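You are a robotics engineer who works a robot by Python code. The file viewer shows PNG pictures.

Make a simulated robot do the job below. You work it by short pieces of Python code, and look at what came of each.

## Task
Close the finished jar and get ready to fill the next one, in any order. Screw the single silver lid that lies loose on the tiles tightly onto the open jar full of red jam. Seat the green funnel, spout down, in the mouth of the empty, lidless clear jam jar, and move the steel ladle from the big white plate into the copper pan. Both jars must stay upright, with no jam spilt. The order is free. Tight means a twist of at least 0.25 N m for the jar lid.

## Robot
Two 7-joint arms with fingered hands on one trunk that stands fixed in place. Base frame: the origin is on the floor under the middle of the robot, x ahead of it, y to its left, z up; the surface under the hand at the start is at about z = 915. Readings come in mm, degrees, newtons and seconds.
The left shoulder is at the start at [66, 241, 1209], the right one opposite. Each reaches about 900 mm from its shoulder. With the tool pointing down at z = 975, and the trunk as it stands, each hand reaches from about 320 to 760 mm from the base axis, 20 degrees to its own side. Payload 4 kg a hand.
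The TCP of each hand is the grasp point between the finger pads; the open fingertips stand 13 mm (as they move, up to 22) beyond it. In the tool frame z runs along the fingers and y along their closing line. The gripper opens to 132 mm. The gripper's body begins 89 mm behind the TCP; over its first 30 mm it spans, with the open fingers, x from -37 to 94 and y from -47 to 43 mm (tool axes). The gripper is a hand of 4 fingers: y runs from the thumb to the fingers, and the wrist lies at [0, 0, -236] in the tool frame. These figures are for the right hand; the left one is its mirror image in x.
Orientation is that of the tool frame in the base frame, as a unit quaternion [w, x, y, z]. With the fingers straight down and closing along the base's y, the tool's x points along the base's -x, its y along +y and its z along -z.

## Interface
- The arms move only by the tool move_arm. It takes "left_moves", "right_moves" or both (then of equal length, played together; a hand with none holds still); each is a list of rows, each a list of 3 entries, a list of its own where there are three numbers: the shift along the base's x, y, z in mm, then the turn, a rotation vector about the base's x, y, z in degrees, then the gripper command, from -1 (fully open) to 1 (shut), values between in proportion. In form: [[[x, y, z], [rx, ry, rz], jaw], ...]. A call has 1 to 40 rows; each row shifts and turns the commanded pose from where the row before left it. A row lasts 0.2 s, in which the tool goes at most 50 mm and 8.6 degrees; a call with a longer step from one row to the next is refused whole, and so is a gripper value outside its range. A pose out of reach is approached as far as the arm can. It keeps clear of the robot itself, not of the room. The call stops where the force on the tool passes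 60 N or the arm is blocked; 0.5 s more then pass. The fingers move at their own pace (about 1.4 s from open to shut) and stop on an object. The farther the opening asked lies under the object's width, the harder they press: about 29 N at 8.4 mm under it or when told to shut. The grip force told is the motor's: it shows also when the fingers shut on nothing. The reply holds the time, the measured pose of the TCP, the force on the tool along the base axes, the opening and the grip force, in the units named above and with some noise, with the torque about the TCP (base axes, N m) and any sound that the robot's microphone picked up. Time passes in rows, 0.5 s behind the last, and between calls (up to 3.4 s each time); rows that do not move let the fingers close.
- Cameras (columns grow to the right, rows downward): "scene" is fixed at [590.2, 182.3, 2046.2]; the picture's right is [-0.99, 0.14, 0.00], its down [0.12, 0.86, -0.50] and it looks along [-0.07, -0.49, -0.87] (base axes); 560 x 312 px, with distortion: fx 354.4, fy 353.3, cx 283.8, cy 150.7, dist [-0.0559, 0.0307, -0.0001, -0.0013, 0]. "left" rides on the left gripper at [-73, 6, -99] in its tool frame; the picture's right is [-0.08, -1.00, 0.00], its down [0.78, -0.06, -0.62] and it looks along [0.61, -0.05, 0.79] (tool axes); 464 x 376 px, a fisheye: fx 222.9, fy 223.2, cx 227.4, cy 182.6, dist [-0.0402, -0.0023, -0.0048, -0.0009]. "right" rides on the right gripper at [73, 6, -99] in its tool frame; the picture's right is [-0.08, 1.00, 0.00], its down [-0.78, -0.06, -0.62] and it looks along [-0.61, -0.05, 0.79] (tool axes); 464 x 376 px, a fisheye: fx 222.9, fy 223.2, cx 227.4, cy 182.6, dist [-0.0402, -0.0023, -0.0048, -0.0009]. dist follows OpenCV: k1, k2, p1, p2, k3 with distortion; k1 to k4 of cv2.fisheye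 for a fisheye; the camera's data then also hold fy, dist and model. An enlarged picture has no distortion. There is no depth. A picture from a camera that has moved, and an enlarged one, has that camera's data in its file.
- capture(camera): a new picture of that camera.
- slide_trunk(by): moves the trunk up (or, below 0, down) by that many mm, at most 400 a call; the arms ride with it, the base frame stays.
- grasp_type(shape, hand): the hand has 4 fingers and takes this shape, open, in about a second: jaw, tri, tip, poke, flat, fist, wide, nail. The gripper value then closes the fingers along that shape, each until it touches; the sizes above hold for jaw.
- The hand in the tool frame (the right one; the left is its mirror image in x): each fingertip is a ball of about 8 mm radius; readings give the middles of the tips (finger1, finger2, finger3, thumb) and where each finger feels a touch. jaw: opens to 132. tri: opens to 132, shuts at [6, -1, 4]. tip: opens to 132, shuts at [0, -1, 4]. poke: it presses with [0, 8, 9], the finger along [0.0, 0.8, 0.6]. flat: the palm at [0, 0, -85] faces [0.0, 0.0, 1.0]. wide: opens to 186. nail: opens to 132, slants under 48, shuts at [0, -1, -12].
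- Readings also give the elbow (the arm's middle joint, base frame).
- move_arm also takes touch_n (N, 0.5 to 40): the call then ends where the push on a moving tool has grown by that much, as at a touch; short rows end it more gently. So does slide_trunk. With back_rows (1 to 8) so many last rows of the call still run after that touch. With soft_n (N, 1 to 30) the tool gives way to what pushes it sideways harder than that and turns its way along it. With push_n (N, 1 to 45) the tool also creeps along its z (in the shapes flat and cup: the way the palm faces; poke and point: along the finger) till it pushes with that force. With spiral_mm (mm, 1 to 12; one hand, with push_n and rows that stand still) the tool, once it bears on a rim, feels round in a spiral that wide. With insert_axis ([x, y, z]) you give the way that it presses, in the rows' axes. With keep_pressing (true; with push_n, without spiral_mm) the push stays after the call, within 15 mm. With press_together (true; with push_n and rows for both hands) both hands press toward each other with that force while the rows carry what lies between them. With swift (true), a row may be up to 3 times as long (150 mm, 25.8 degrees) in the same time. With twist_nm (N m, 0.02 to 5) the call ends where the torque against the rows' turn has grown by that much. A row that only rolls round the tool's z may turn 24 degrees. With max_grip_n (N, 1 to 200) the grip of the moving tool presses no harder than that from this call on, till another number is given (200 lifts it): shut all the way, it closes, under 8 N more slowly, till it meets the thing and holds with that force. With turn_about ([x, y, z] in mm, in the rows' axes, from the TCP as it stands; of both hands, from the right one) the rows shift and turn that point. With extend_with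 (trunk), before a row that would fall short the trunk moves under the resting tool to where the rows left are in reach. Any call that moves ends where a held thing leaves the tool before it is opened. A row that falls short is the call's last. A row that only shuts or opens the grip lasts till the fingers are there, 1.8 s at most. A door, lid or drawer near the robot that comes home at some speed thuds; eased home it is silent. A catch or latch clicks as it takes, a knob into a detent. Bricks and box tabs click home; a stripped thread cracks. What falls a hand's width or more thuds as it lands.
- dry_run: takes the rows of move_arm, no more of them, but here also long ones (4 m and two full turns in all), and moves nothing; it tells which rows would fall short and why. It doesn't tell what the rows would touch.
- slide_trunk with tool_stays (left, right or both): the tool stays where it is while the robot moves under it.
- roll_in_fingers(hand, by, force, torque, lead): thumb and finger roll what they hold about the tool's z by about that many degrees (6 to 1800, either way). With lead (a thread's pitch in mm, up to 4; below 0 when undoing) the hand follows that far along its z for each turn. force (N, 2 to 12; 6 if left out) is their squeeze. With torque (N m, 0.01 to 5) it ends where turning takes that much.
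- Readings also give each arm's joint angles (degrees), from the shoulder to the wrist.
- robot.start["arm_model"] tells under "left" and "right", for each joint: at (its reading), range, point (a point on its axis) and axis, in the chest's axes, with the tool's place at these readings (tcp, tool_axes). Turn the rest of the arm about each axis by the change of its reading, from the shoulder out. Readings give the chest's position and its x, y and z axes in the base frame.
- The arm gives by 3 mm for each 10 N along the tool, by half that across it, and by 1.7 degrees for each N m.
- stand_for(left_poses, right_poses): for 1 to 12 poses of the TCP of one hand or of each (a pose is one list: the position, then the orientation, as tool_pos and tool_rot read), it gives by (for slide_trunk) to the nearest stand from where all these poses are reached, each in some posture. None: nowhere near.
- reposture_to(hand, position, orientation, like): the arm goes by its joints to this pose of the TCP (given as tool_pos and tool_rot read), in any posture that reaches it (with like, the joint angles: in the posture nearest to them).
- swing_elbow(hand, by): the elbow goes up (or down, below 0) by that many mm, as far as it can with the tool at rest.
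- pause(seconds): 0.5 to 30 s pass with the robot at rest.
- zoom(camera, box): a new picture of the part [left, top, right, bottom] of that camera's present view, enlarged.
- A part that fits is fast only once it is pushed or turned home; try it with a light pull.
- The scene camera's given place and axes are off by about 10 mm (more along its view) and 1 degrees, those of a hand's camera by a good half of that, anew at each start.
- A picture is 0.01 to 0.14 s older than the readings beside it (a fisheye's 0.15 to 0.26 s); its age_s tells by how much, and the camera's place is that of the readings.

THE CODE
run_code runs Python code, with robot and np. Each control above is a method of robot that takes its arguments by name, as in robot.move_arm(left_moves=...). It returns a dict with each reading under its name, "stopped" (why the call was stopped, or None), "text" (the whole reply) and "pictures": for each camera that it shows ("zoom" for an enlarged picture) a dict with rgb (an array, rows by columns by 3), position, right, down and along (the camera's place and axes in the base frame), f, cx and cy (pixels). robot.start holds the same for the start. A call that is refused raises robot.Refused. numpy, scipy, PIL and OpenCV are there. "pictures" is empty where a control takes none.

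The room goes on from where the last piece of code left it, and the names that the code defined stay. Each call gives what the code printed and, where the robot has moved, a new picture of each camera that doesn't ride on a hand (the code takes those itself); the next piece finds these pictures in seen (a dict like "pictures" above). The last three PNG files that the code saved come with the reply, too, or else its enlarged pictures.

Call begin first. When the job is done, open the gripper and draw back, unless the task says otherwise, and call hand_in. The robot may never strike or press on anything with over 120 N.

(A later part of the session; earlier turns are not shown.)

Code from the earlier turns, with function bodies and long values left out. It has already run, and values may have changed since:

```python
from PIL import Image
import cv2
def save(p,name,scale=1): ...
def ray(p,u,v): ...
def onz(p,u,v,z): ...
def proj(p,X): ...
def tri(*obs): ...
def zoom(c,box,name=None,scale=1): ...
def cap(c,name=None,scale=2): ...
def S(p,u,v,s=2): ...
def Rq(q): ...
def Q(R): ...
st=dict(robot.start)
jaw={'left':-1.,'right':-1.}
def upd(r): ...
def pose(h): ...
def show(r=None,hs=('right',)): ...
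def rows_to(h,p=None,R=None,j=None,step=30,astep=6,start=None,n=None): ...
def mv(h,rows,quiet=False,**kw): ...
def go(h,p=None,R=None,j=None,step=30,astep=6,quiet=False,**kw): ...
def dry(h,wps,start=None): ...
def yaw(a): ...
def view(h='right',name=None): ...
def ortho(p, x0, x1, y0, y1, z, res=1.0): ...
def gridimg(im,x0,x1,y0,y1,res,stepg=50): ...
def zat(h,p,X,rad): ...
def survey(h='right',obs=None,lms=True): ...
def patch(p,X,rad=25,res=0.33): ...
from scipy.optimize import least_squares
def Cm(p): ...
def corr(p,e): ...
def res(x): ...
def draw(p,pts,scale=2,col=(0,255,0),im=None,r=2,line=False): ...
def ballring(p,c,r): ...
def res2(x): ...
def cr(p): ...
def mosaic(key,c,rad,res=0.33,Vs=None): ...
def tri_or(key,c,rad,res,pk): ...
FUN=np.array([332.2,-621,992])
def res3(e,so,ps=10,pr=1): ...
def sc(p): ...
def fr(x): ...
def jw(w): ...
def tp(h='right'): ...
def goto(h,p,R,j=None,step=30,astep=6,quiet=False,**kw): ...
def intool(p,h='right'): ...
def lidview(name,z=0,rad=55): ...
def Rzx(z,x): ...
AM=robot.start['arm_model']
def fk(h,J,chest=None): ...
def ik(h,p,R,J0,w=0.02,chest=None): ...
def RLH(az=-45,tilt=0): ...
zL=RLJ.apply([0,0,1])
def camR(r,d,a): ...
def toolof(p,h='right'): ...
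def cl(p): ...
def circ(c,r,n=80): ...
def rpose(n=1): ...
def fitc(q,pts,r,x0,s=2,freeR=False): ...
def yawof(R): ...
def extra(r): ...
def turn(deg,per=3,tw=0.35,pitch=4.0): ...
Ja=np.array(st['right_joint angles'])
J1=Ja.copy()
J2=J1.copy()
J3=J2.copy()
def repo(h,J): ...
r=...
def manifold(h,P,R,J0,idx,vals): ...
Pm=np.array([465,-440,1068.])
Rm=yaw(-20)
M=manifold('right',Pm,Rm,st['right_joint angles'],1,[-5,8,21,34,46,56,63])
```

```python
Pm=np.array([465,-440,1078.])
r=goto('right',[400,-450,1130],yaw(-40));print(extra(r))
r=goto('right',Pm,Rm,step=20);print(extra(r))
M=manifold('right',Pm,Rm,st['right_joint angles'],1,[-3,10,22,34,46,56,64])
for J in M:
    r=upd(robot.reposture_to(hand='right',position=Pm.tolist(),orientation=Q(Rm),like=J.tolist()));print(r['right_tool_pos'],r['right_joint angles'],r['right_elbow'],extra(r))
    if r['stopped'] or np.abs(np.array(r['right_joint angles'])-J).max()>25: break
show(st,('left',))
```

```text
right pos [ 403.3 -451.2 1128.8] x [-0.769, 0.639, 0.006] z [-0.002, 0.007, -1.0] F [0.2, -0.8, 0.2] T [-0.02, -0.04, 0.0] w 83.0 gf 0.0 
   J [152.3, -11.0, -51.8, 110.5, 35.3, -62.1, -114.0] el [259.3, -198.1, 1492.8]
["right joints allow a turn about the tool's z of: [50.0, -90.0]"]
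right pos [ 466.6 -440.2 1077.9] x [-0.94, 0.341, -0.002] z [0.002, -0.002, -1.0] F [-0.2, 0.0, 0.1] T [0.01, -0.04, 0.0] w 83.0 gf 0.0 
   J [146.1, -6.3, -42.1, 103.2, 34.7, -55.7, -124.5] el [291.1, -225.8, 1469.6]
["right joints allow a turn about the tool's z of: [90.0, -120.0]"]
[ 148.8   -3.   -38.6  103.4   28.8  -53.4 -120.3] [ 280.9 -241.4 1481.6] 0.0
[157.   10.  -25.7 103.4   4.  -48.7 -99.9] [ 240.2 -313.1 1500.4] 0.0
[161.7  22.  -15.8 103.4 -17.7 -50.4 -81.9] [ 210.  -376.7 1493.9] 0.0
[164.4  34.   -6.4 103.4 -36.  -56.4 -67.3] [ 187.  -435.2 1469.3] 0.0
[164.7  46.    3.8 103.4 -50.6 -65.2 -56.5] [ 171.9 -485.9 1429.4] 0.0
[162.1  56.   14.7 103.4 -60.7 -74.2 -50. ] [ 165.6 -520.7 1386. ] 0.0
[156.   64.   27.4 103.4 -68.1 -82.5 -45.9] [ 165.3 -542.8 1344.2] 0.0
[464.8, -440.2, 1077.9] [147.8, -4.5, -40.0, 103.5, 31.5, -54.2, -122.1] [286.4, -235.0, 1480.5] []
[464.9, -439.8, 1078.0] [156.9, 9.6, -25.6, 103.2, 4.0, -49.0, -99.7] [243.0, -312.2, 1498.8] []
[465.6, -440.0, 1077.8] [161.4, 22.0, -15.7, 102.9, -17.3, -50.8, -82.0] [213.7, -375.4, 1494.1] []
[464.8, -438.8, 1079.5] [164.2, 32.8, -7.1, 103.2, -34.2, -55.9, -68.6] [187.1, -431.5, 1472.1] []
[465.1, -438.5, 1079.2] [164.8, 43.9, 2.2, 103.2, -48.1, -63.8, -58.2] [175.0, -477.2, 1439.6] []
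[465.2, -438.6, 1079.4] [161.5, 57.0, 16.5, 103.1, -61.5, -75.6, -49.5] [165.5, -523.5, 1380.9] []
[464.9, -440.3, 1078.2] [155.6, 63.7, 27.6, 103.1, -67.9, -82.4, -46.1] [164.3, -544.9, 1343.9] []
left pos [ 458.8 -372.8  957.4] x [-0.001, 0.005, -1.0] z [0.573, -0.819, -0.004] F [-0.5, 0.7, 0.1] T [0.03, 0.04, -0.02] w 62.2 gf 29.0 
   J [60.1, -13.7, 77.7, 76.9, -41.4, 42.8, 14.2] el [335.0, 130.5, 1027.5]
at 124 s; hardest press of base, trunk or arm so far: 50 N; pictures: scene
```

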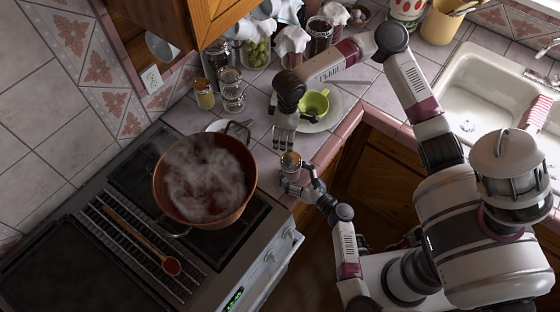

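```python
RS=yaw(90)
dry('right',[([459,-375.5,1080],RS),([459,-375.5,1020],RS),([459,-375.5,1020],yaw(0)),([459,-375.5,1017],yaw(-100))])
r=goto('right',[459,-375.5,1085],RS);print(extra(r))
r=goto('right',[459,-375.5,1045],RS,step=10);print(extra(r))
rpose()
d=survey(obs={'lid':((459,-375,1018),55)},lms=False)
im=mosaic('lid',(459,-375,1018),50,.2,[d]);cv2.circle(im,(250,250),int(36.2/.2),(0,255,0),1);Image.fromarray(im[:,:500]).save('a.png')
```

```text
7 every row is in reach
right fingertips at the last pose, as now bent (base frame): [[512.0, -361.0, 1012.0], [509.0, -384.0, 1012.0], [504.0, -407.0, 1012.0], [409.0, -366.0, 1013.0]]
right pos [ 459.6 -376.3 1085.4] x [-0.003, -1.0, 0.003] z [-0.0, -0.003, -1.0] F [-0.7, 0.2, -0.3] T [-0.02, -0.02, 0.01] w 83.0 gf 0.0 
   J [149.0, 62.2, 39.7, 109.8, -68.2, -84.2, -144.1] el [187.7, -535.8, 1343.8]
["right joints allow a turn about the tool's z of: [360.0, -30.0]"]
right pos [ 458.8 -374.5 1043.3] x [-0.003, -1.0, -0.003] z [-0.006, 0.003, -1.0] F [-0.5, 0.4, 0.0] T [-0.01, 0.0, 0.04] w 83.0 gf 0.0 
   J [145.6, 62.9, 37.4, 111.5, -71.2, -79.2, -143.5] el [193.0, -537.8, 1331.4]
["right joints allow a turn about the tool's z of: [360.0, -30.0]"]
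cam [ 458.7 -373.3 1044.6] [0.24, 0.27, -0.03] read [ 458.8 -374.5 1043.3]
at 130 s; hardest press of base, trunk or arm so far: 50 N; pictures: scene, a.png
```

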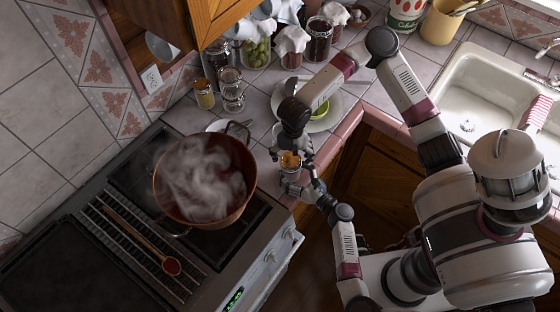

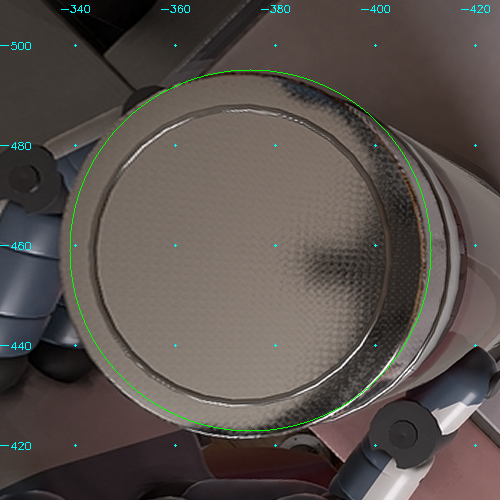

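```python
r=mv('right',[[[0.06,-0.06,-2.55],[0,0,0],jaw['right']]]*10,touch_n=3);rpose()
lidview('a.png',-1)
LE=zoom('left',[130,0,350,160],'b.png',2)
```

```text
right pos [ 459.7 -375.5 1019.9] x [-0.0, -1.0, -0.003] z [-0.006, 0.003, -1.0] F [0.7, 0.0, -0.3] T [0.0, -0.03, 0.01] w 83.0 gf 0.1 
   J [140.9, 63.7, 38.2, 111.9, -74.2, -76.6, -142.9] el [195.2, -541.3, 1320.6]
cam [ 458.1 -374.9 1019.6] [0.16, 0.22, -0.06] read [ 459.7 -375.5 1019.9]
at 132 s; hardest press of base, trunk or arm so far: 50 N; pictures: scene, a.png, b.png
```

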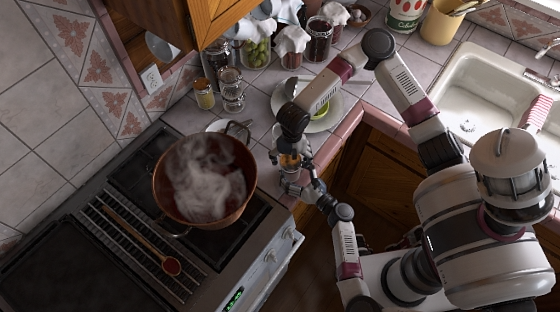

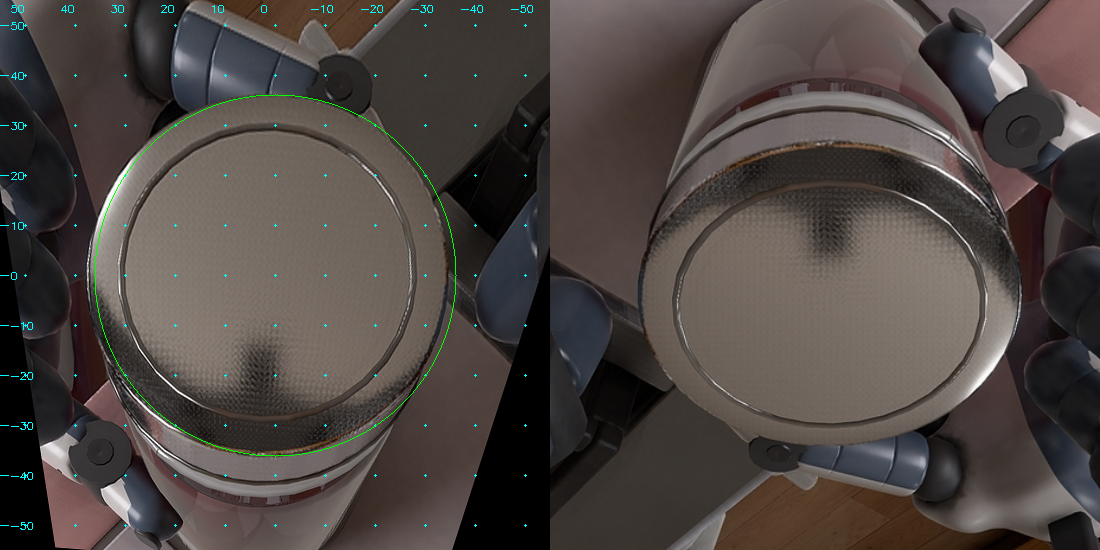

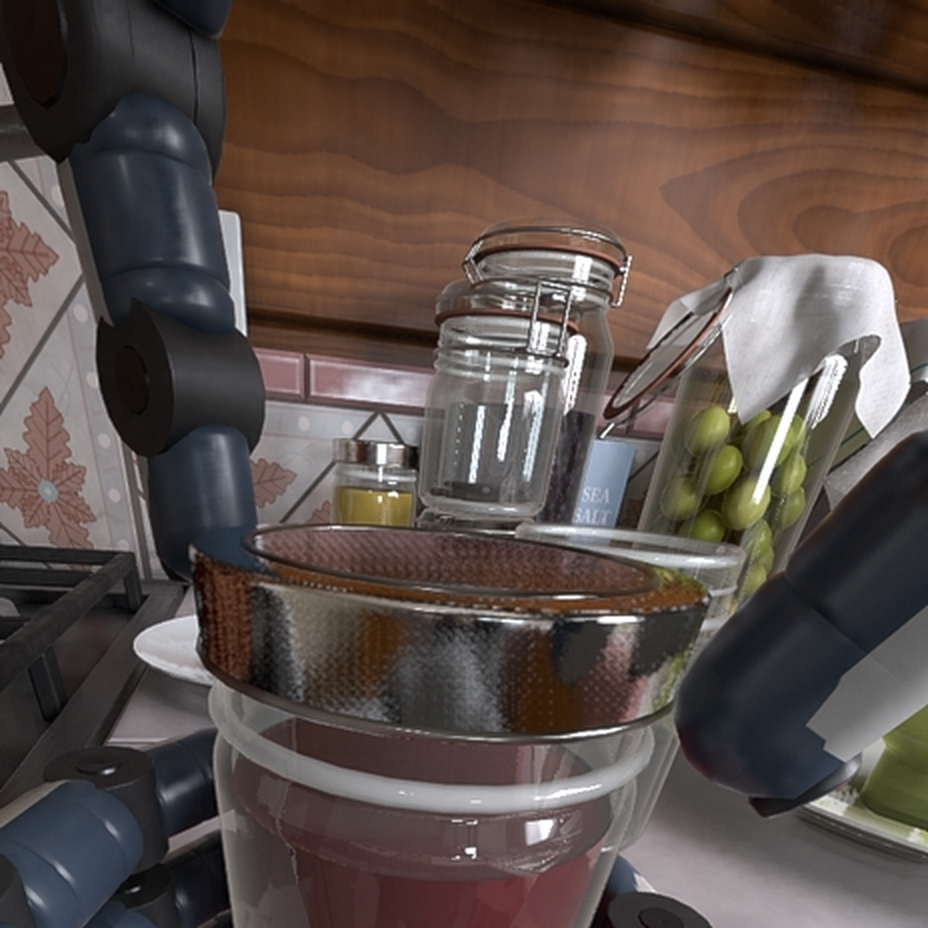

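```python
mv('right',[[[-0.6,0,-1.5],[0,0,0],jaw['right']]],quiet=True)
r=mv('right',[[[0,0,0],[0,0,0],jw(40)]]*5,max_grip_n=24);print(r.get('right_touch'))
def turn(deg,per=3,tw=0.35,push=3,pitch=0):
    n=int(round(abs(deg)/per));t,R=pose('right');kw={'push_n':push} if push else {}
    r=mv('right',[[[0,0,-pitch*deg/n/360],[0,0,-deg/n],jaw['right']]]*n,quiet=True,twist_nm=tw,turn_about=R.apply([0.3,0.7,0]).tolist(),**kw)
    print('yaw %.1f'%yawof(pose('right')[1]),r['right_tool_pos'],'F',r['right_contact_force'],'T',r['right_torque'],'| L F',r['left_contact_force'],'T',r['left_torque'],'J',r['right_joint angles'],extra(r))
    return r
for k in range(4):
    r=turn(45)
    if r['stopped'] or r['right_joint angles'][1]<25 or np.linalg.norm(r['left_contact_force'])>8: break
LE=zoom('left',[130,0,350,160],'a.png',2)
cap('right','b.png')
```

```text
right pos [ 458.2 -375.9 1017.7] x [0.001, -1.0, -0.004] z [-0.01, 0.004, -1.0] F [-3.0, -0.1, 0.3] T [0.04, 0.08, 0.1] w 61.9 gf 24.2 
   J [140.8, 63.8, 38.1, 112.0, -74.3, -76.6, -142.9] el [198.0, -540.4, 1321.1]
[[19.5, 29.8, 4.7], [-0.1, 37.2, 4.8], [-20.5, 31.0, 4.9], [-0.5, -36.1, 3.2]]
yaw 45.2 [458.0, -376.0, 1017.6] F [-4.7, 1.8, 4.6] T [0.03, 0.09, 0.06] | L F [3.3, -0.8, -0.4] T [0.02, 0.02, -0.04] J [144.3, 61.9, 32.8, 112.1, -72.4, -73.5, -99.0] ["right joints allow a turn about the tool's z of: [360.0, -70.0]"]
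yaw 0.3 [458.1, -376.3, 1017.2] F [-3.8, 1.2, 2.7] T [0.1, 0.03, 0.05] | L F [3.1, -2.1, 0.6] T [0.04, 0.06, 0.03] J [148.3, 59.1, 26.8, 112.5, -70.2, -69.5, -55.3] ["right joints allow a turn about the tool's z of: [320.0, -120.0]"]
yaw -44.6 [458.8, -376.0, 1016.7] F [-1.6, 2.4, 1.5] T [0.03, -0.02, 0.03] | L F [0.5, -1.8, -0.4] T [0.06, 0.03, 0.0] J [152.2, 54.6, 19.7, 113.0, -66.8, -64.1, -11.9] ["right joints allow a turn about the tool's z of: [270.0, -160.0]"]
yaw -89.1 [458.9, -375.9, 1016.2] F [0.0, 0.0, 3.0] T [0.03, -0.07, 0.37] | L F [0.3, -1.5, 0.5] T [0.01, 0.03, -0.35] J [155.1, 47.3, 12.1, 113.1, -60.6, -57.2, 29.2] ["right joints allow a turn about the tool's z of: [230.0, -210.0]"]
at 148 s; hardest press of base, trunk or arm so far: 50 N; pictures: scene, a.png, b.png
```

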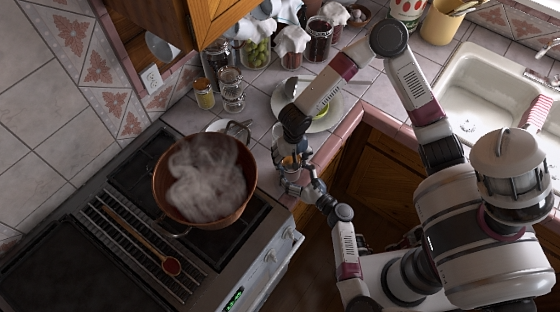

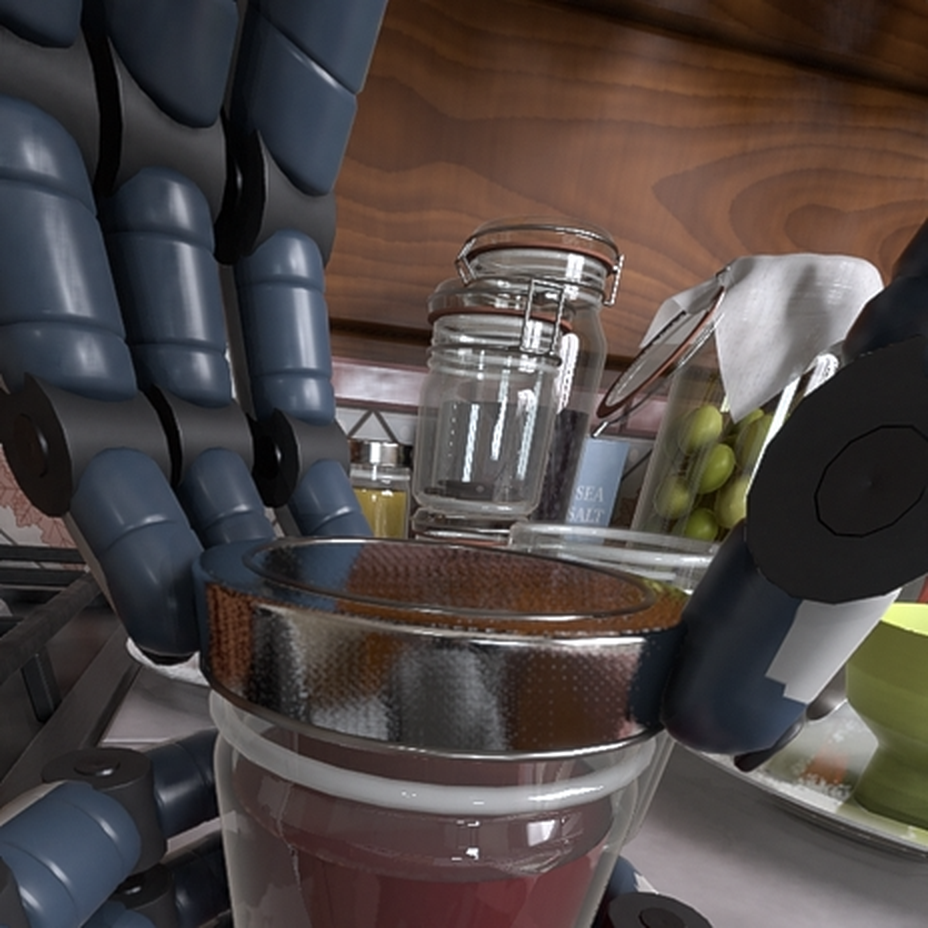

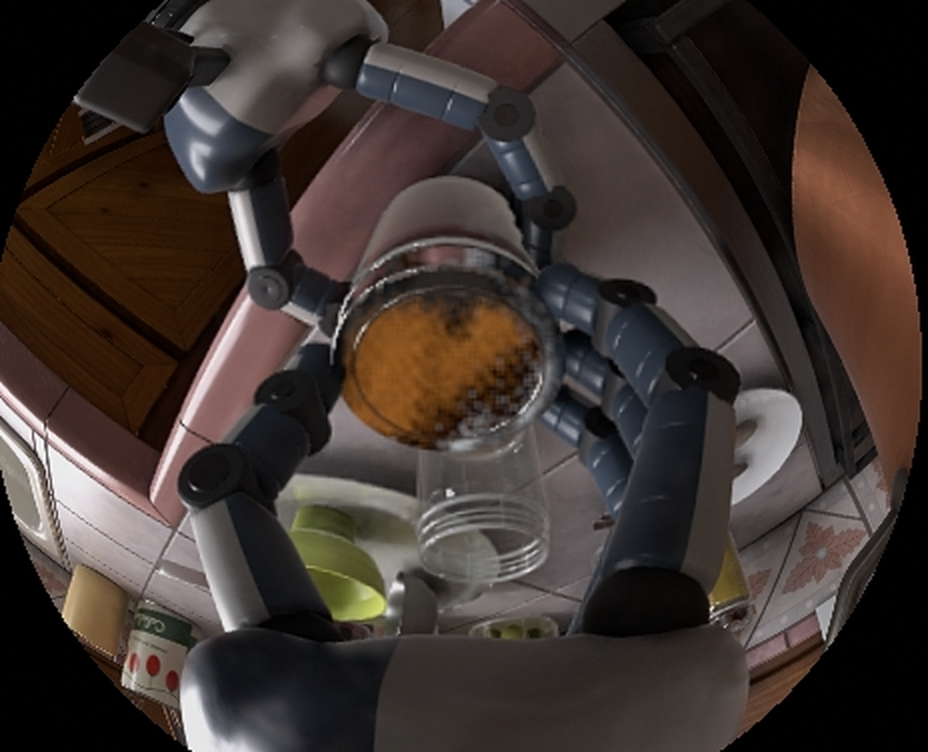

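```python
r=upd(robot.pause(seconds=.6));print(r['right_torque'],r['left_torque'])
for k in range(6):
    r=turn(2,per=1,tw=0.2,push=0)
    if abs(r['right_torque'][2])>=0.5 or r['stopped']: break
r=upd(robot.pause(seconds=1));print(r['right_torque'],r['left_torque'],r['right_touch'],r['left_touch'])
LE=zoom('left',[130,0,350,160],'a.png',2)
```

```text
[-0.01, -0.07, 0.4] [0.03, 0.02, -0.35]
yaw -91.3 [457.4, -374.7, 1015.6] F [0.2, 0.6, 3.4] T [0.03, -0.09, 0.39] | L F [-0.1, -1.6, -0.9] T [0.05, 0.05, -0.32] J [155.0, 46.6, 11.8, 113.0, -60.1, -57.0, 31.1] ["right joints allow a turn about the tool's z of: [230.0, -210.0]"]
yaw -93.3 [457.4, -374.9, 1015.6] F [1.0, 3.2, 2.7] T [0.05, -0.16, 0.43] | L F [-0.2, -2.0, -1.2] T [0.03, 0.0, -0.4] J [155.1, 46.4, 11.5, 112.8, -59.6, -56.8, 32.6] ["right joints allow a turn about the tool's z of: [230.0, -210.0]"]
yaw -95.3 [457.3, -374.8, 1015.6] F [0.9, 0.5, 3.2] T [0.02, -0.08, 0.47] | L F [0.6, -2.1, -0.8] T [0.01, 0.05, -0.36] J [155.4, 46.1, 11.0, 113.1, -59.5, -56.2, 34.6] ["right joints allow a turn about the tool's z of: [220.0, -210.0]"]
yaw -96.7 [457.3, -374.7, 1015.6] F [0.2, 0.5, 3.4] T [-0.01, -0.06, 0.43] | L F [-0.3, -1.3, 0.1] T [0.04, 0.05, -0.41] J [155.3, 45.7, 10.8, 113.0, -59.1, -56.0, 35.8] ["right joints allow a turn about the tool's z of: [220.0, -220.0]"]
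yaw -99.1 [457.3, -374.7, 1015.5] F [0.9, 0.3, 3.1] T [0.0, -0.04, 0.47] | L F [0.0, -1.1, -0.1] T [0.02, 0.02, -0.42] J [155.6, 45.3, 10.3, 113.1, -58.8, -55.4, 38.0] ["right joints allow a turn about the tool's z of: [220.0, -220.0]"]
yaw -101.0 [457.1, -374.7, 1015.5] F [1.5, 0.1, 2.9] T [0.05, -0.09, 0.55] | L F [-0.6, -0.6, 0.1] T [0.0, 0.0, -0.49] J [156.2, 45.4, 10.4, 113.1, -58.6, -56.0, 39.8] ["right joints allow a turn about the tool's z of: [220.0, -220.0]"]
[0.06, -0.11, 0.5] [0.0, 0.04, -0.49] [[20.3, 28.7, 5.3], [0.0, 36.2, 5.1], [-20.5, 29.9, 4.8], [-0.3, -37.3, 3.0]] [[-23.6, 30.9, 4.5], [0.5, 31.6, 5.3], [22.3, 32.5, 4.6], [0.6, -36.4, 3.8]]
at 154 s; hardest press of base, trunk or arm so far: 50 N; pictures: scene, a.png
```

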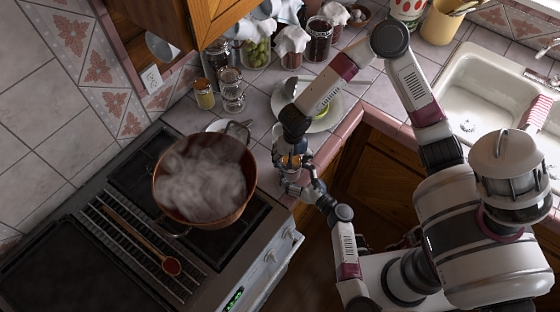

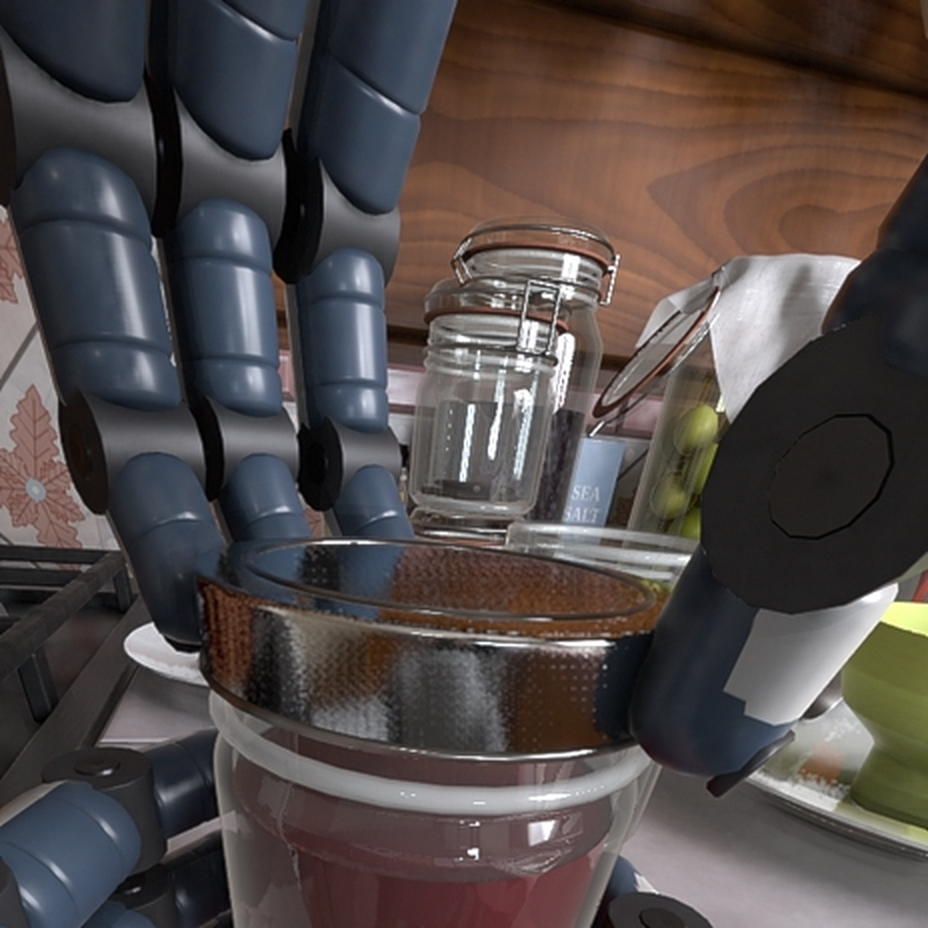

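```python
r=mv('right',[[[0,0,0],[0,0,0],jw(84)]]*3);print(extra(r))
r=mv('right',[[[0,0,8],[0,0,0],jw(84)]]*4+[[[-5,-5,16],[0,0,4],jw(84)]]*4);print(extra(r))
LE=zoom('left',[130,0,350,160],'a.png',2)
r=mv('left',[[[0,0,0],[0,0,0],jw(104)]]*3);print(extra(r))
r=mv('left',[[(-zL*10).tolist(),[0,0,0],jw(104)]]*11);print(extra(r))
LF=zoom('left',[150,30,310,190],'b.png',2)
```

```text
right pos [ 457.1 -375.5 1014.6] x [0.207, 0.978, -0.007] z [0.003, -0.007, -1.0] F [-1.0, 0.3, -0.5] T [-0.01, 0.0, 0.01] w 82.8 gf 0.0 
   J [156.0, 45.2, 10.3, 113.1, -58.3, -55.9, 40.5] el [203.7, -480.8, 1415.2]
["right joints allow a turn about the tool's z of: [220.0, -220.0]"]
right pos [ 438.  -397.1 1110.5] x [-0.068, 0.998, -0.009] z [0.012, -0.008, -1.0] F [0.7, -0.9, 0.9] T [0.0, 0.0, -0.03] w 82.8 gf 0.1 
   J [169.9, 51.9, 13.2, 111.4, -56.5, -74.2, 22.0] el [142.6, -506.3, 1412.5]
["right joints allow a turn about the tool's z of: [150.0, -200.0]"]
left pos [ 459.4 -373.3  958.1] x [0.0, 0.006, -1.0] z [0.572, -0.82, -0.005] F [-0.7, 0.2, 0.6] T [-0.01, -0.02, 0.02] w 102.8 gf 0.0 
   J [60.4, -13.7, 77.7, 77.1, -41.2, 43.0, 14.0] el [338.7, 130.4, 1026.3]
["left joints allow a turn about the tool's z of: [0.0, -70.0]"]
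left pos [ 395.2 -281.7  958.3] x [0.0, 0.003, -1.0] z [0.575, -0.818, -0.003] F [-0.7, 0.1, 0.7] T [0.0, -0.01, 0.02] w 102.8 gf 0.3 
   J [59.1, 0.3, 73.3, 103.0, -41.3, 55.2, 7.1] el [346.7, 215.6, 1010.5]
["left joints allow a turn about the tool's z of: [100.0, -240.0]"]
at 162 s; hardest press of base, trunk or arm so far: 50 N; pictures: scene, a.png, b.png
```

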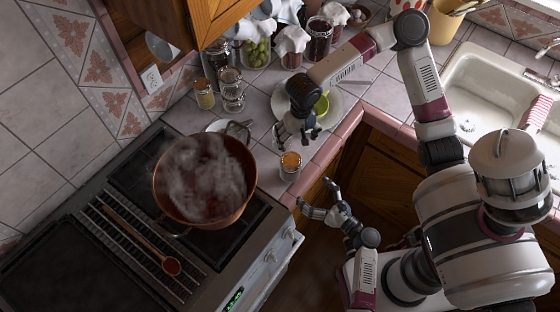

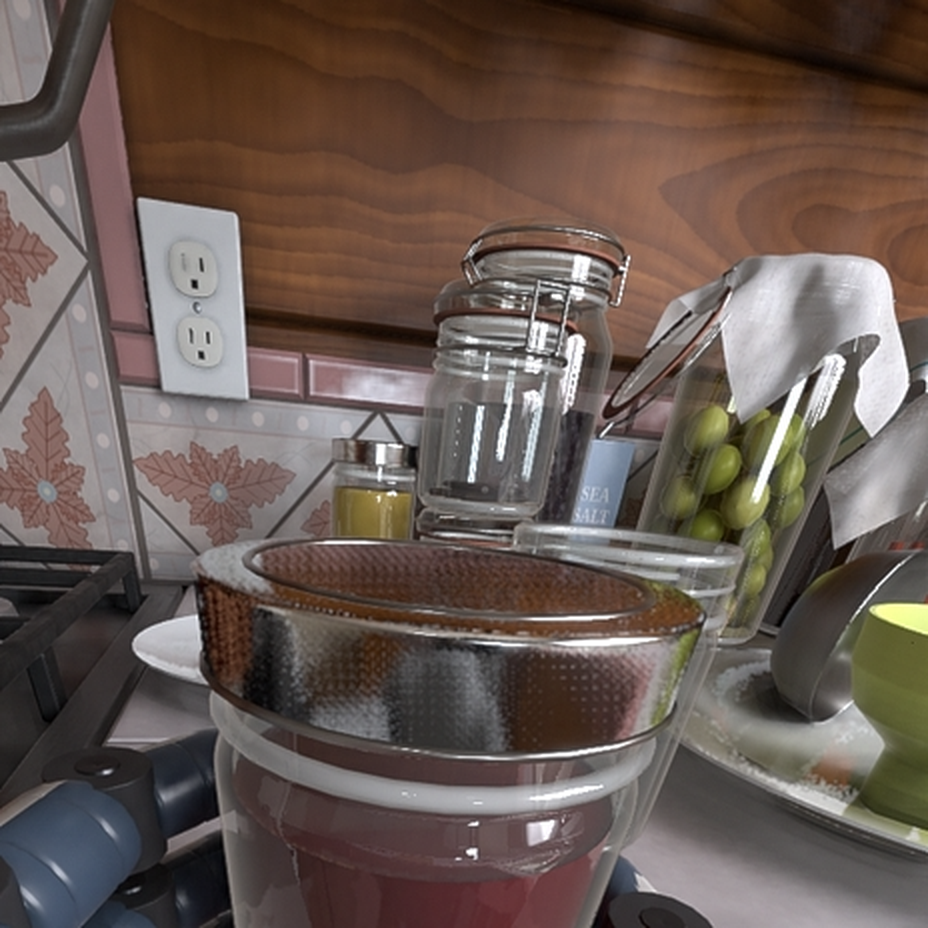

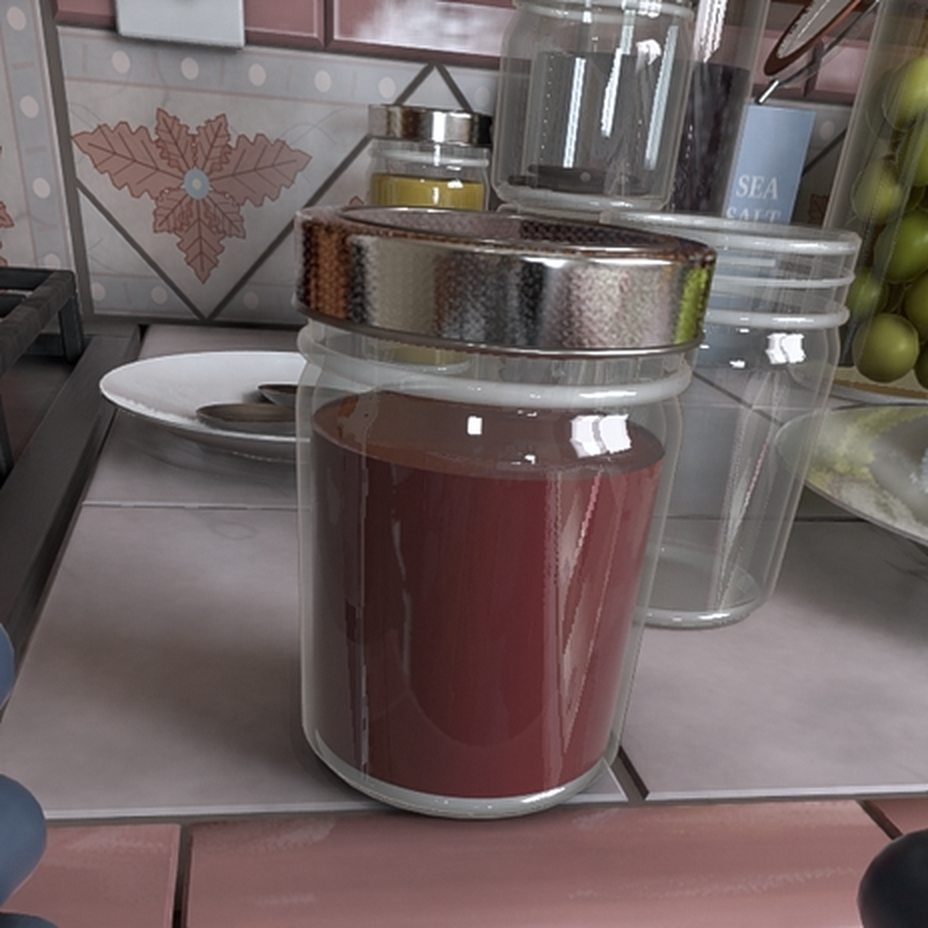

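```python
LG=zoom('left',[320,55,420,150],'a.png',2)
def side(q,c,name,half=90,z0=905,z1=1075,res=.2):
    d=np.r_[c[:2]-q['position'][:2],0];d/=np.linalg.norm(d);a=np.array([d[1],-d[0],0])
    U,Z=np.meshgrid(np.arange(-half,half,res),np.arange(z1,z0,-res))
    X=np.r_[c[:2],0]+U.reshape(-1,1)*a+Z.reshape(-1,1)*np.array([0,0,1.])
    uv=proj(q,X).reshape(U.shape+(2,)).astype(np.float32)
    im=cv2.remap(q['rgb'].astype(np.uint8),uv[...,0],uv[...,1],cv2.INTER_CUBIC)
    for z in range(int(z0//10+1)*10,int(z1),10):
        r_=int((z1-z)/res);cv2.putText(im,str(z),(2,r_+4),0,.4,(0,255,255),1)
        for u in range(-(half//10)*10,half,10): cv2.circle(im,(int((u+half)/res),r_),1 if u else 2,(0,255,255),-1)
    Image.fromarray(im).save(name)
side(cl(LG),FUN,'b.png',z1=1020)
r=upd(robot.slide_trunk(by=100));show(r,('left','right'));print(extra(r),r['chest position'],r['chest axes'])
```

```text
left pos [ 395.8 -283.1 1056.3] x [-0.001, 0.005, -1.0] z [0.573, -0.819, -0.004] F [-0.4, -0.2, -0.1] T [-0.02, 0.0, 0.01] w 102.8 gf 0.0 
   J [71.4, -5.9, 59.8, 100.9, -36.7, 64.1, 24.7] el [369.4, 180.8, 1190.3]
right pos [ 438.1 -396.1 1209.7] x [-0.066, 0.998, -0.009] z [0.006, -0.008, -1.0] F [0.4, 0.1, -0.6] T [-0.02, 0.01, -0.04] w 82.8 gf 0.0 
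   J [165.1, 26.0, -6.3, 108.4, -29.0, -55.6, -0.4] el [159.3, -397.8, 1601.3]
[] [31.3, -0.6, 1313.2] [[1.0, 0.0, -0.0008], [0.0, 1.0, 0.0002], [0.0008, -0.0002, 1.0]]
at 164 s; hardest press of base, trunk or arm so far: 50 N; pictures: scene, a.png, b.png
```

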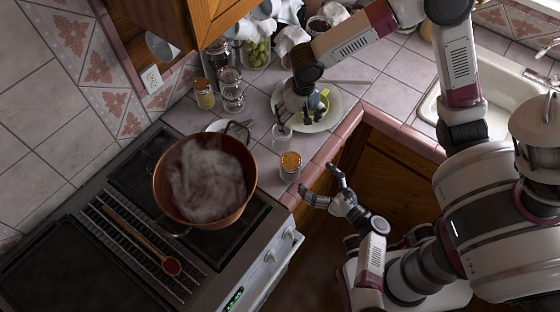

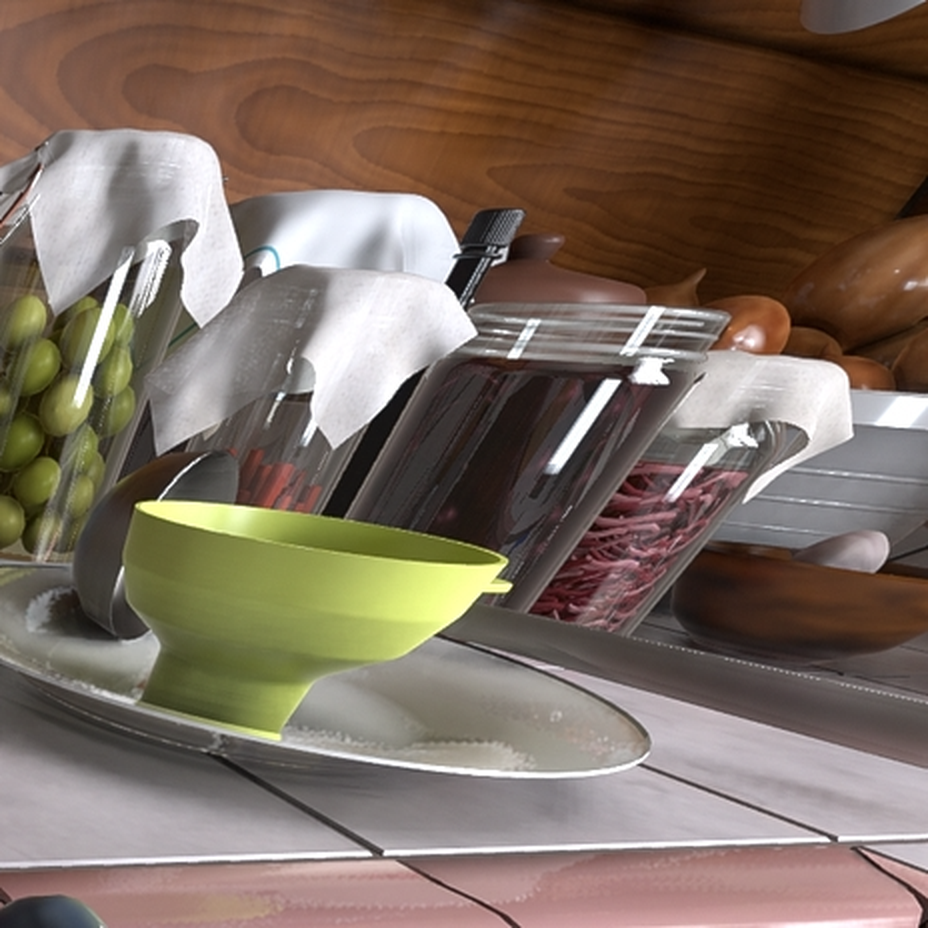

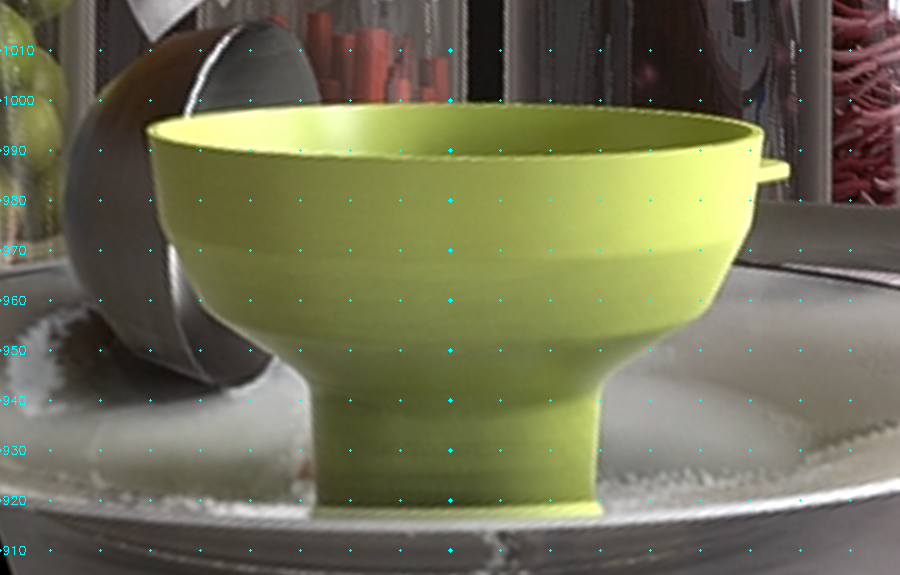

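```python
RFn=yaw(0);FUN=np.array([332.2,-620.5,992.5])
dry('right',[([332,-600,1160],RFn),([332,-621,1060],RFn),([332,-621,985],RFn),([332,-621,1115],RFn),([468,-504,1115],RFn),([468,-504,1050],RFn)])
r=goto('right',[332,-590,1160],RFn);print(extra(r))
r=upd(robot.grasp_type(shape='wide',hand='right'));jaw['right']=-1;print(r['right_fingertips'],r['right_grip_width'])
for j in (-0.8,-0.6,-0.3):
    r=mv('right',[[[0,0,0],[0,0,0],j]]*3,quiet=True);print(j,r['right_fingertips'],r['right_grip_width'])
r=mv('right',[[[0,0,0],[0,0,0],-0.6]]*3,quiet=True)
r=goto('right',[332.2,-620.5,1050],RFn,step=15);print(extra(r))
d=survey(obs={'fun':(FUN,80)},lms=False);save(d['full'],'b.png',2)
im=mosaic('fun',FUN,75,.2,[d]);cv2.circle(im,(375,375),int(61/.2),(255,0,0),1);Image.fromarray(im[:,:750]).save('a.png');print(tp()[0])
```

```text
7 every row is in reach
right fingertips at the last pose, as now bent (base frame): [[444.0, -454.0, 1045.0], [467.0, -454.0, 1046.0], [490.0, -454.0, 1044.0], [468.0, -556.0, 1047.0]]
right pos [ 332.9 -591.3 1161.2] x [-1.0, -0.002, 0.002] z [-0.002, 0.002, -1.0] F [0.7, 0.5, 0.3] T [0.01, -0.02, 0.01] w 82.8 gf 0.1 
   J [169.6, 32.3, -40.4, 103.1, -22.1, -49.3, -123.1] el [123.8, -438.9, 1583.4]
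["right joints allow a turn about the tool's z of: [360.0, -50.0]"]
[[22.4, 101.3, -10.5], [0.4, 100.7, -11.9], [-23.0, 100.5, -10.5], [-0.4, -97.4, -11.5]] 184.3
-0.8 [[22.9, 90.8, -6.1], [0.0, 91.1, -6.3], [-22.7, 90.1, -6.3], [0.0, -93.5, -8.0]] 166.4
-0.6 [[22.9, 82.3, -0.3], [0.5, 82.3, -0.4], [-23.2, 82.1, 0.6], [-0.7, -84.2, -0.6]] 148.9
-0.3 [[23.0, 68.2, 4.7], [1.1, 67.8, 5.2], [-23.1, 67.4, 5.1], [-0.1, -70.8, 3.5]] 120.3
right pos [ 333. -621. 1049.] x [-1.0, -0.002, 0.006] z [-0.006, 0.004, -1.0] F [-0.8, -0.6, 0.8] T [-0.01, -0.03, 0.01] w 147.8 gf 0.0 
   J [152.7, 39.7, -40.3, 99.0, -13.7, -35.7, -132.5] el [186.0, -476.0, 1528.2]
["right joints allow a turn about the tool's z of: [360.0, -60.0]"]
[ 331.5 -619.1 1048.6]
at 178 s; hardest press of base, trunk or arm so far: 50 N; pictures: scene, b.png, a.png
```

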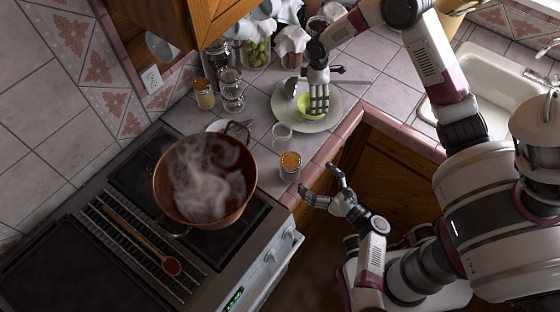

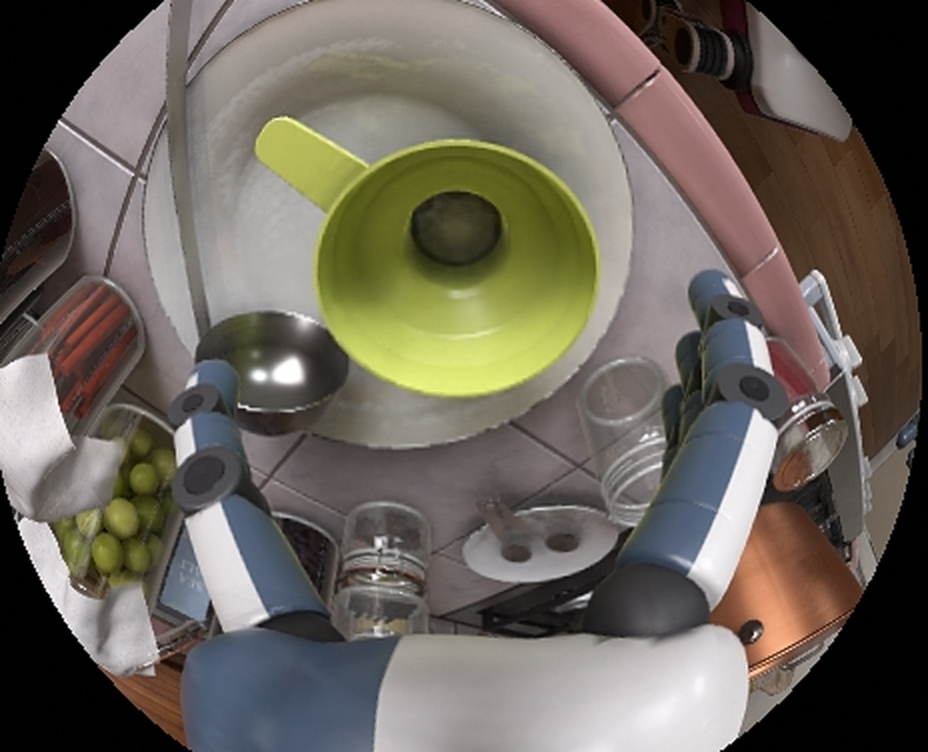

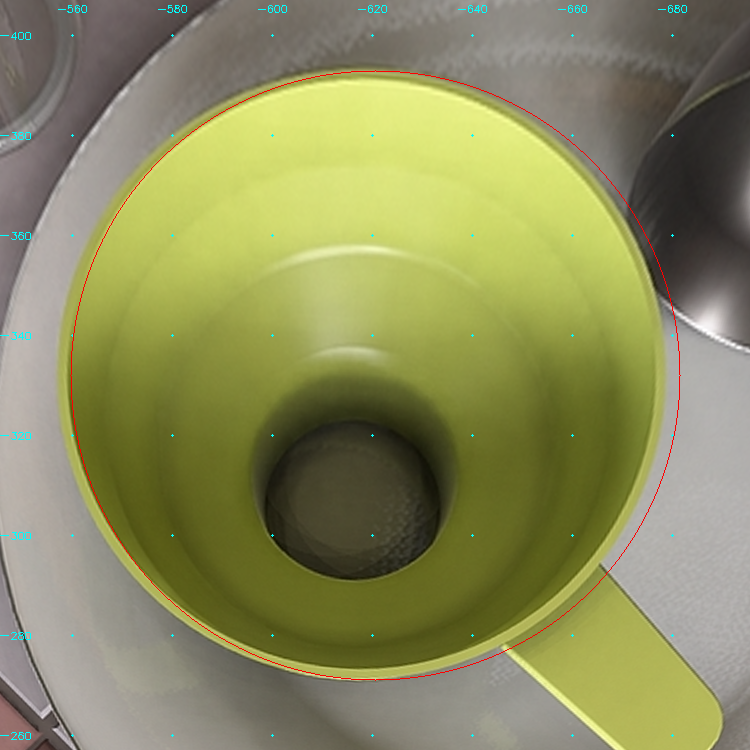

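```python
r=mv('right',[[[0.12,0.1,-6.1],[0,0,0],-0.55]]*10,touch_n=3);print(tp()[0],extra(r))
r=mv('right',[[[0,0,0],[0,0,0],-0.42]]*2,quiet=True)
r=mv('right',[[[0,0,0],[0,0,0],0.0]]*6,max_grip_n=7.5);print(r.get('right_touch'),r['right_fingertips'])
r=mv('right',[[[0,0,0],[0,0,0],0.0]]*3,max_grip_n=12);print(r.get('right_touch'),r['right_fingertips'])
def funview(name,z=5,rad=75):
    p=zoom('right',[110,85,350,265]);q=intool(p);b=(-rad,rad,-rad,rad)
    im=gridimg(ortho(q,*b,z,.2),*b,.2,10)
    cv2.circle(im,(int(rad/.2),int(rad/.2)),int(61/.2),(255,0,0),1)
    Image.fromarray(im).save(name);return p
FG0=funview('a.png',992.5-tp()[0][2]);print(tp()[0])
cap('left','b.png')
```

```text
right pos [ 334.8 -618.7  987.4] x [-1.0, -0.0, 0.004] z [-0.004, 0.002, -1.0] F [-0.2, -0.4, 0.0] T [0.01, 0.0, 0.03] w 143.0 gf 0.0 
   J [144.3, 44.9, -35.6, 97.1, -15.1, -29.5, -131.3] el [205.7, -493.6, 1485.9]
[ 334.  -619.7  988.1] ["right joints allow a turn about the tool's z of: [360.0, -70.0]"]
right pos [ 334.7 -618.8  987.1] x [-1.0, -0.002, 0.004] z [-0.004, 0.002, -1.0] F [0.0, -0.4, -0.1] T [0.02, 0.0, -0.01] w 109.5 gf 7.7 
   J [144.3, 44.9, -35.6, 97.1, -15.1, -29.4, -131.3] el [205.7, -493.6, 1485.9]
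[[19.3, 56.1, 1.3], [0.0, 58.1, 0.7], [-19.8, 55.0, 3.1], [-0.2, -58.3, -5.5]] [[22.6, 61.5, 5.7], [-0.4, 64.1, 4.8], [-23.8, 60.2, 6.1], [0.3, -65.4, 3.7]]
right pos [ 334.7 -618.8  987.1] x [-1.0, -0.002, 0.004] z [-0.004, 0.002, -1.0] F [-0.5, 0.1, -0.7] T [0.01, 0.0, -0.01] w 108.4 gf 11.7 
   J [144.3, 44.9, -35.6, 97.1, -15.1, -29.4, -131.3] el [205.7, -493.6, 1485.9]
[[20.1, 56.5, 1.2], [1.1, 58.0, 0.8], [-20.4, 54.6, 1.7], [0.1, -57.4, -5.8]] [[22.6, 61.5, 5.7], [-0.4, 64.1, 4.8], [-23.8, 60.2, 6.1], [-0.2, -64.2, 4.1]]
[ 333.9 -619.8  987.7]
at 185 s; hardest press of base, trunk or arm so far: 50 N; pictures: scene, a.png, b.png
```

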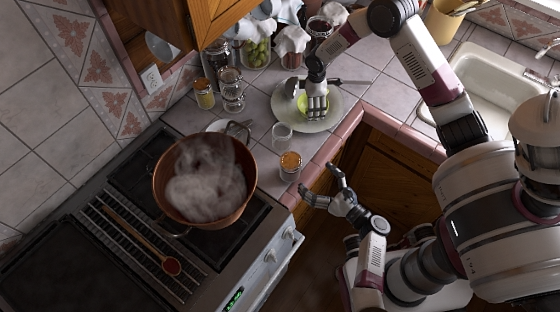

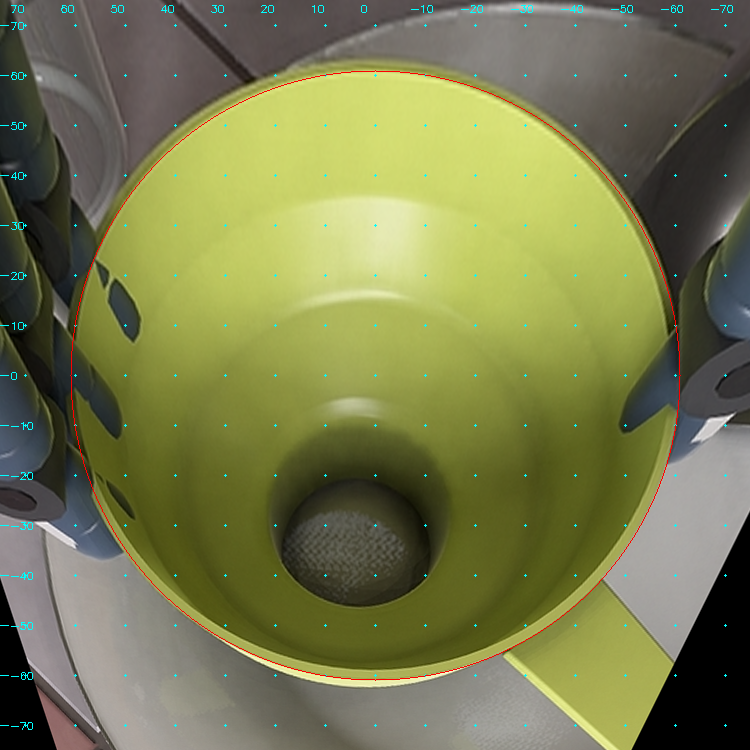

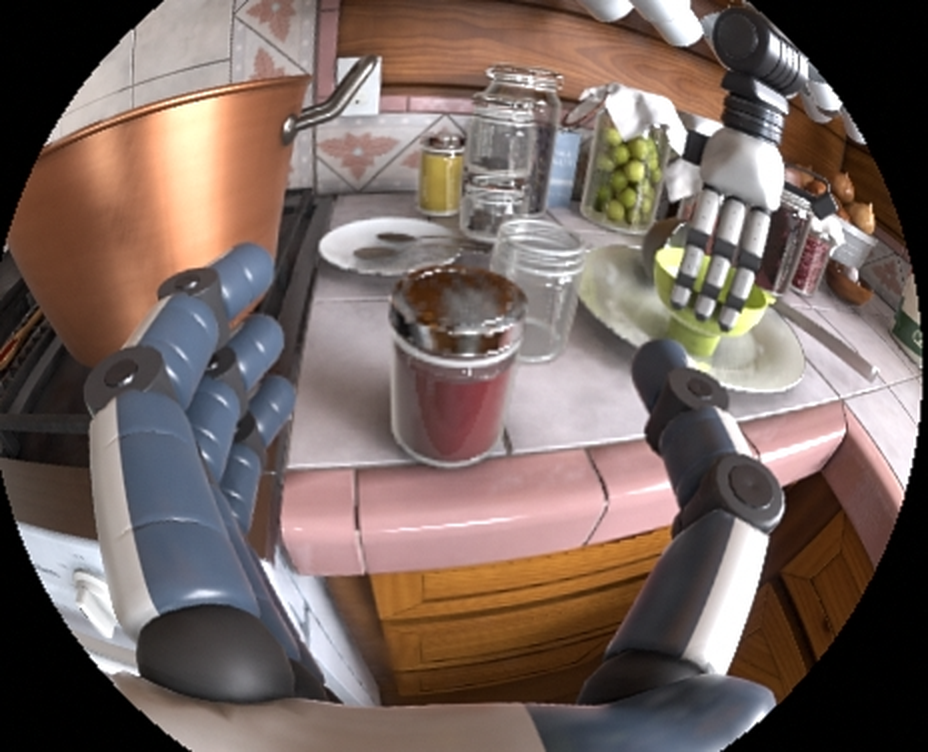

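```python
r=mv('right',[[[0,0,3],[0,0,0],0.0]]*5+[[[0,0,0],[0,0,0],0.0]]*2);print(r.get('right_touch'),extra(r))
FG1=funview('a.png',5.5)
LG=zoom('left',[310,95,400,190],'b.png',2)
```

```text
right pos [ 335.1 -618.8 1003.4] x [-1.0, -0.002, 0.004] z [-0.004, 0.002, -1.0] F [-0.1, -0.1, 0.7] T [0.0, 0.02, 0.01] w 108.4 gf 11.9 
   J [145.9, 42.9, -37.1, 98.0, -12.9, -30.5, -132.9] el [202.1, -489.8, 1498.7]
[[20.2, 55.5, 0.9], [-0.3, 58.1, 1.6], [-19.8, 54.8, 2.6], [0.2, -58.4, -6.0]] ["right joints allow a turn about the tool's z of: [360.0, -70.0]"]
at 186 s; hardest press of base, trunk or arm so far: 50 N; pictures: scene, a.png, b.png
```

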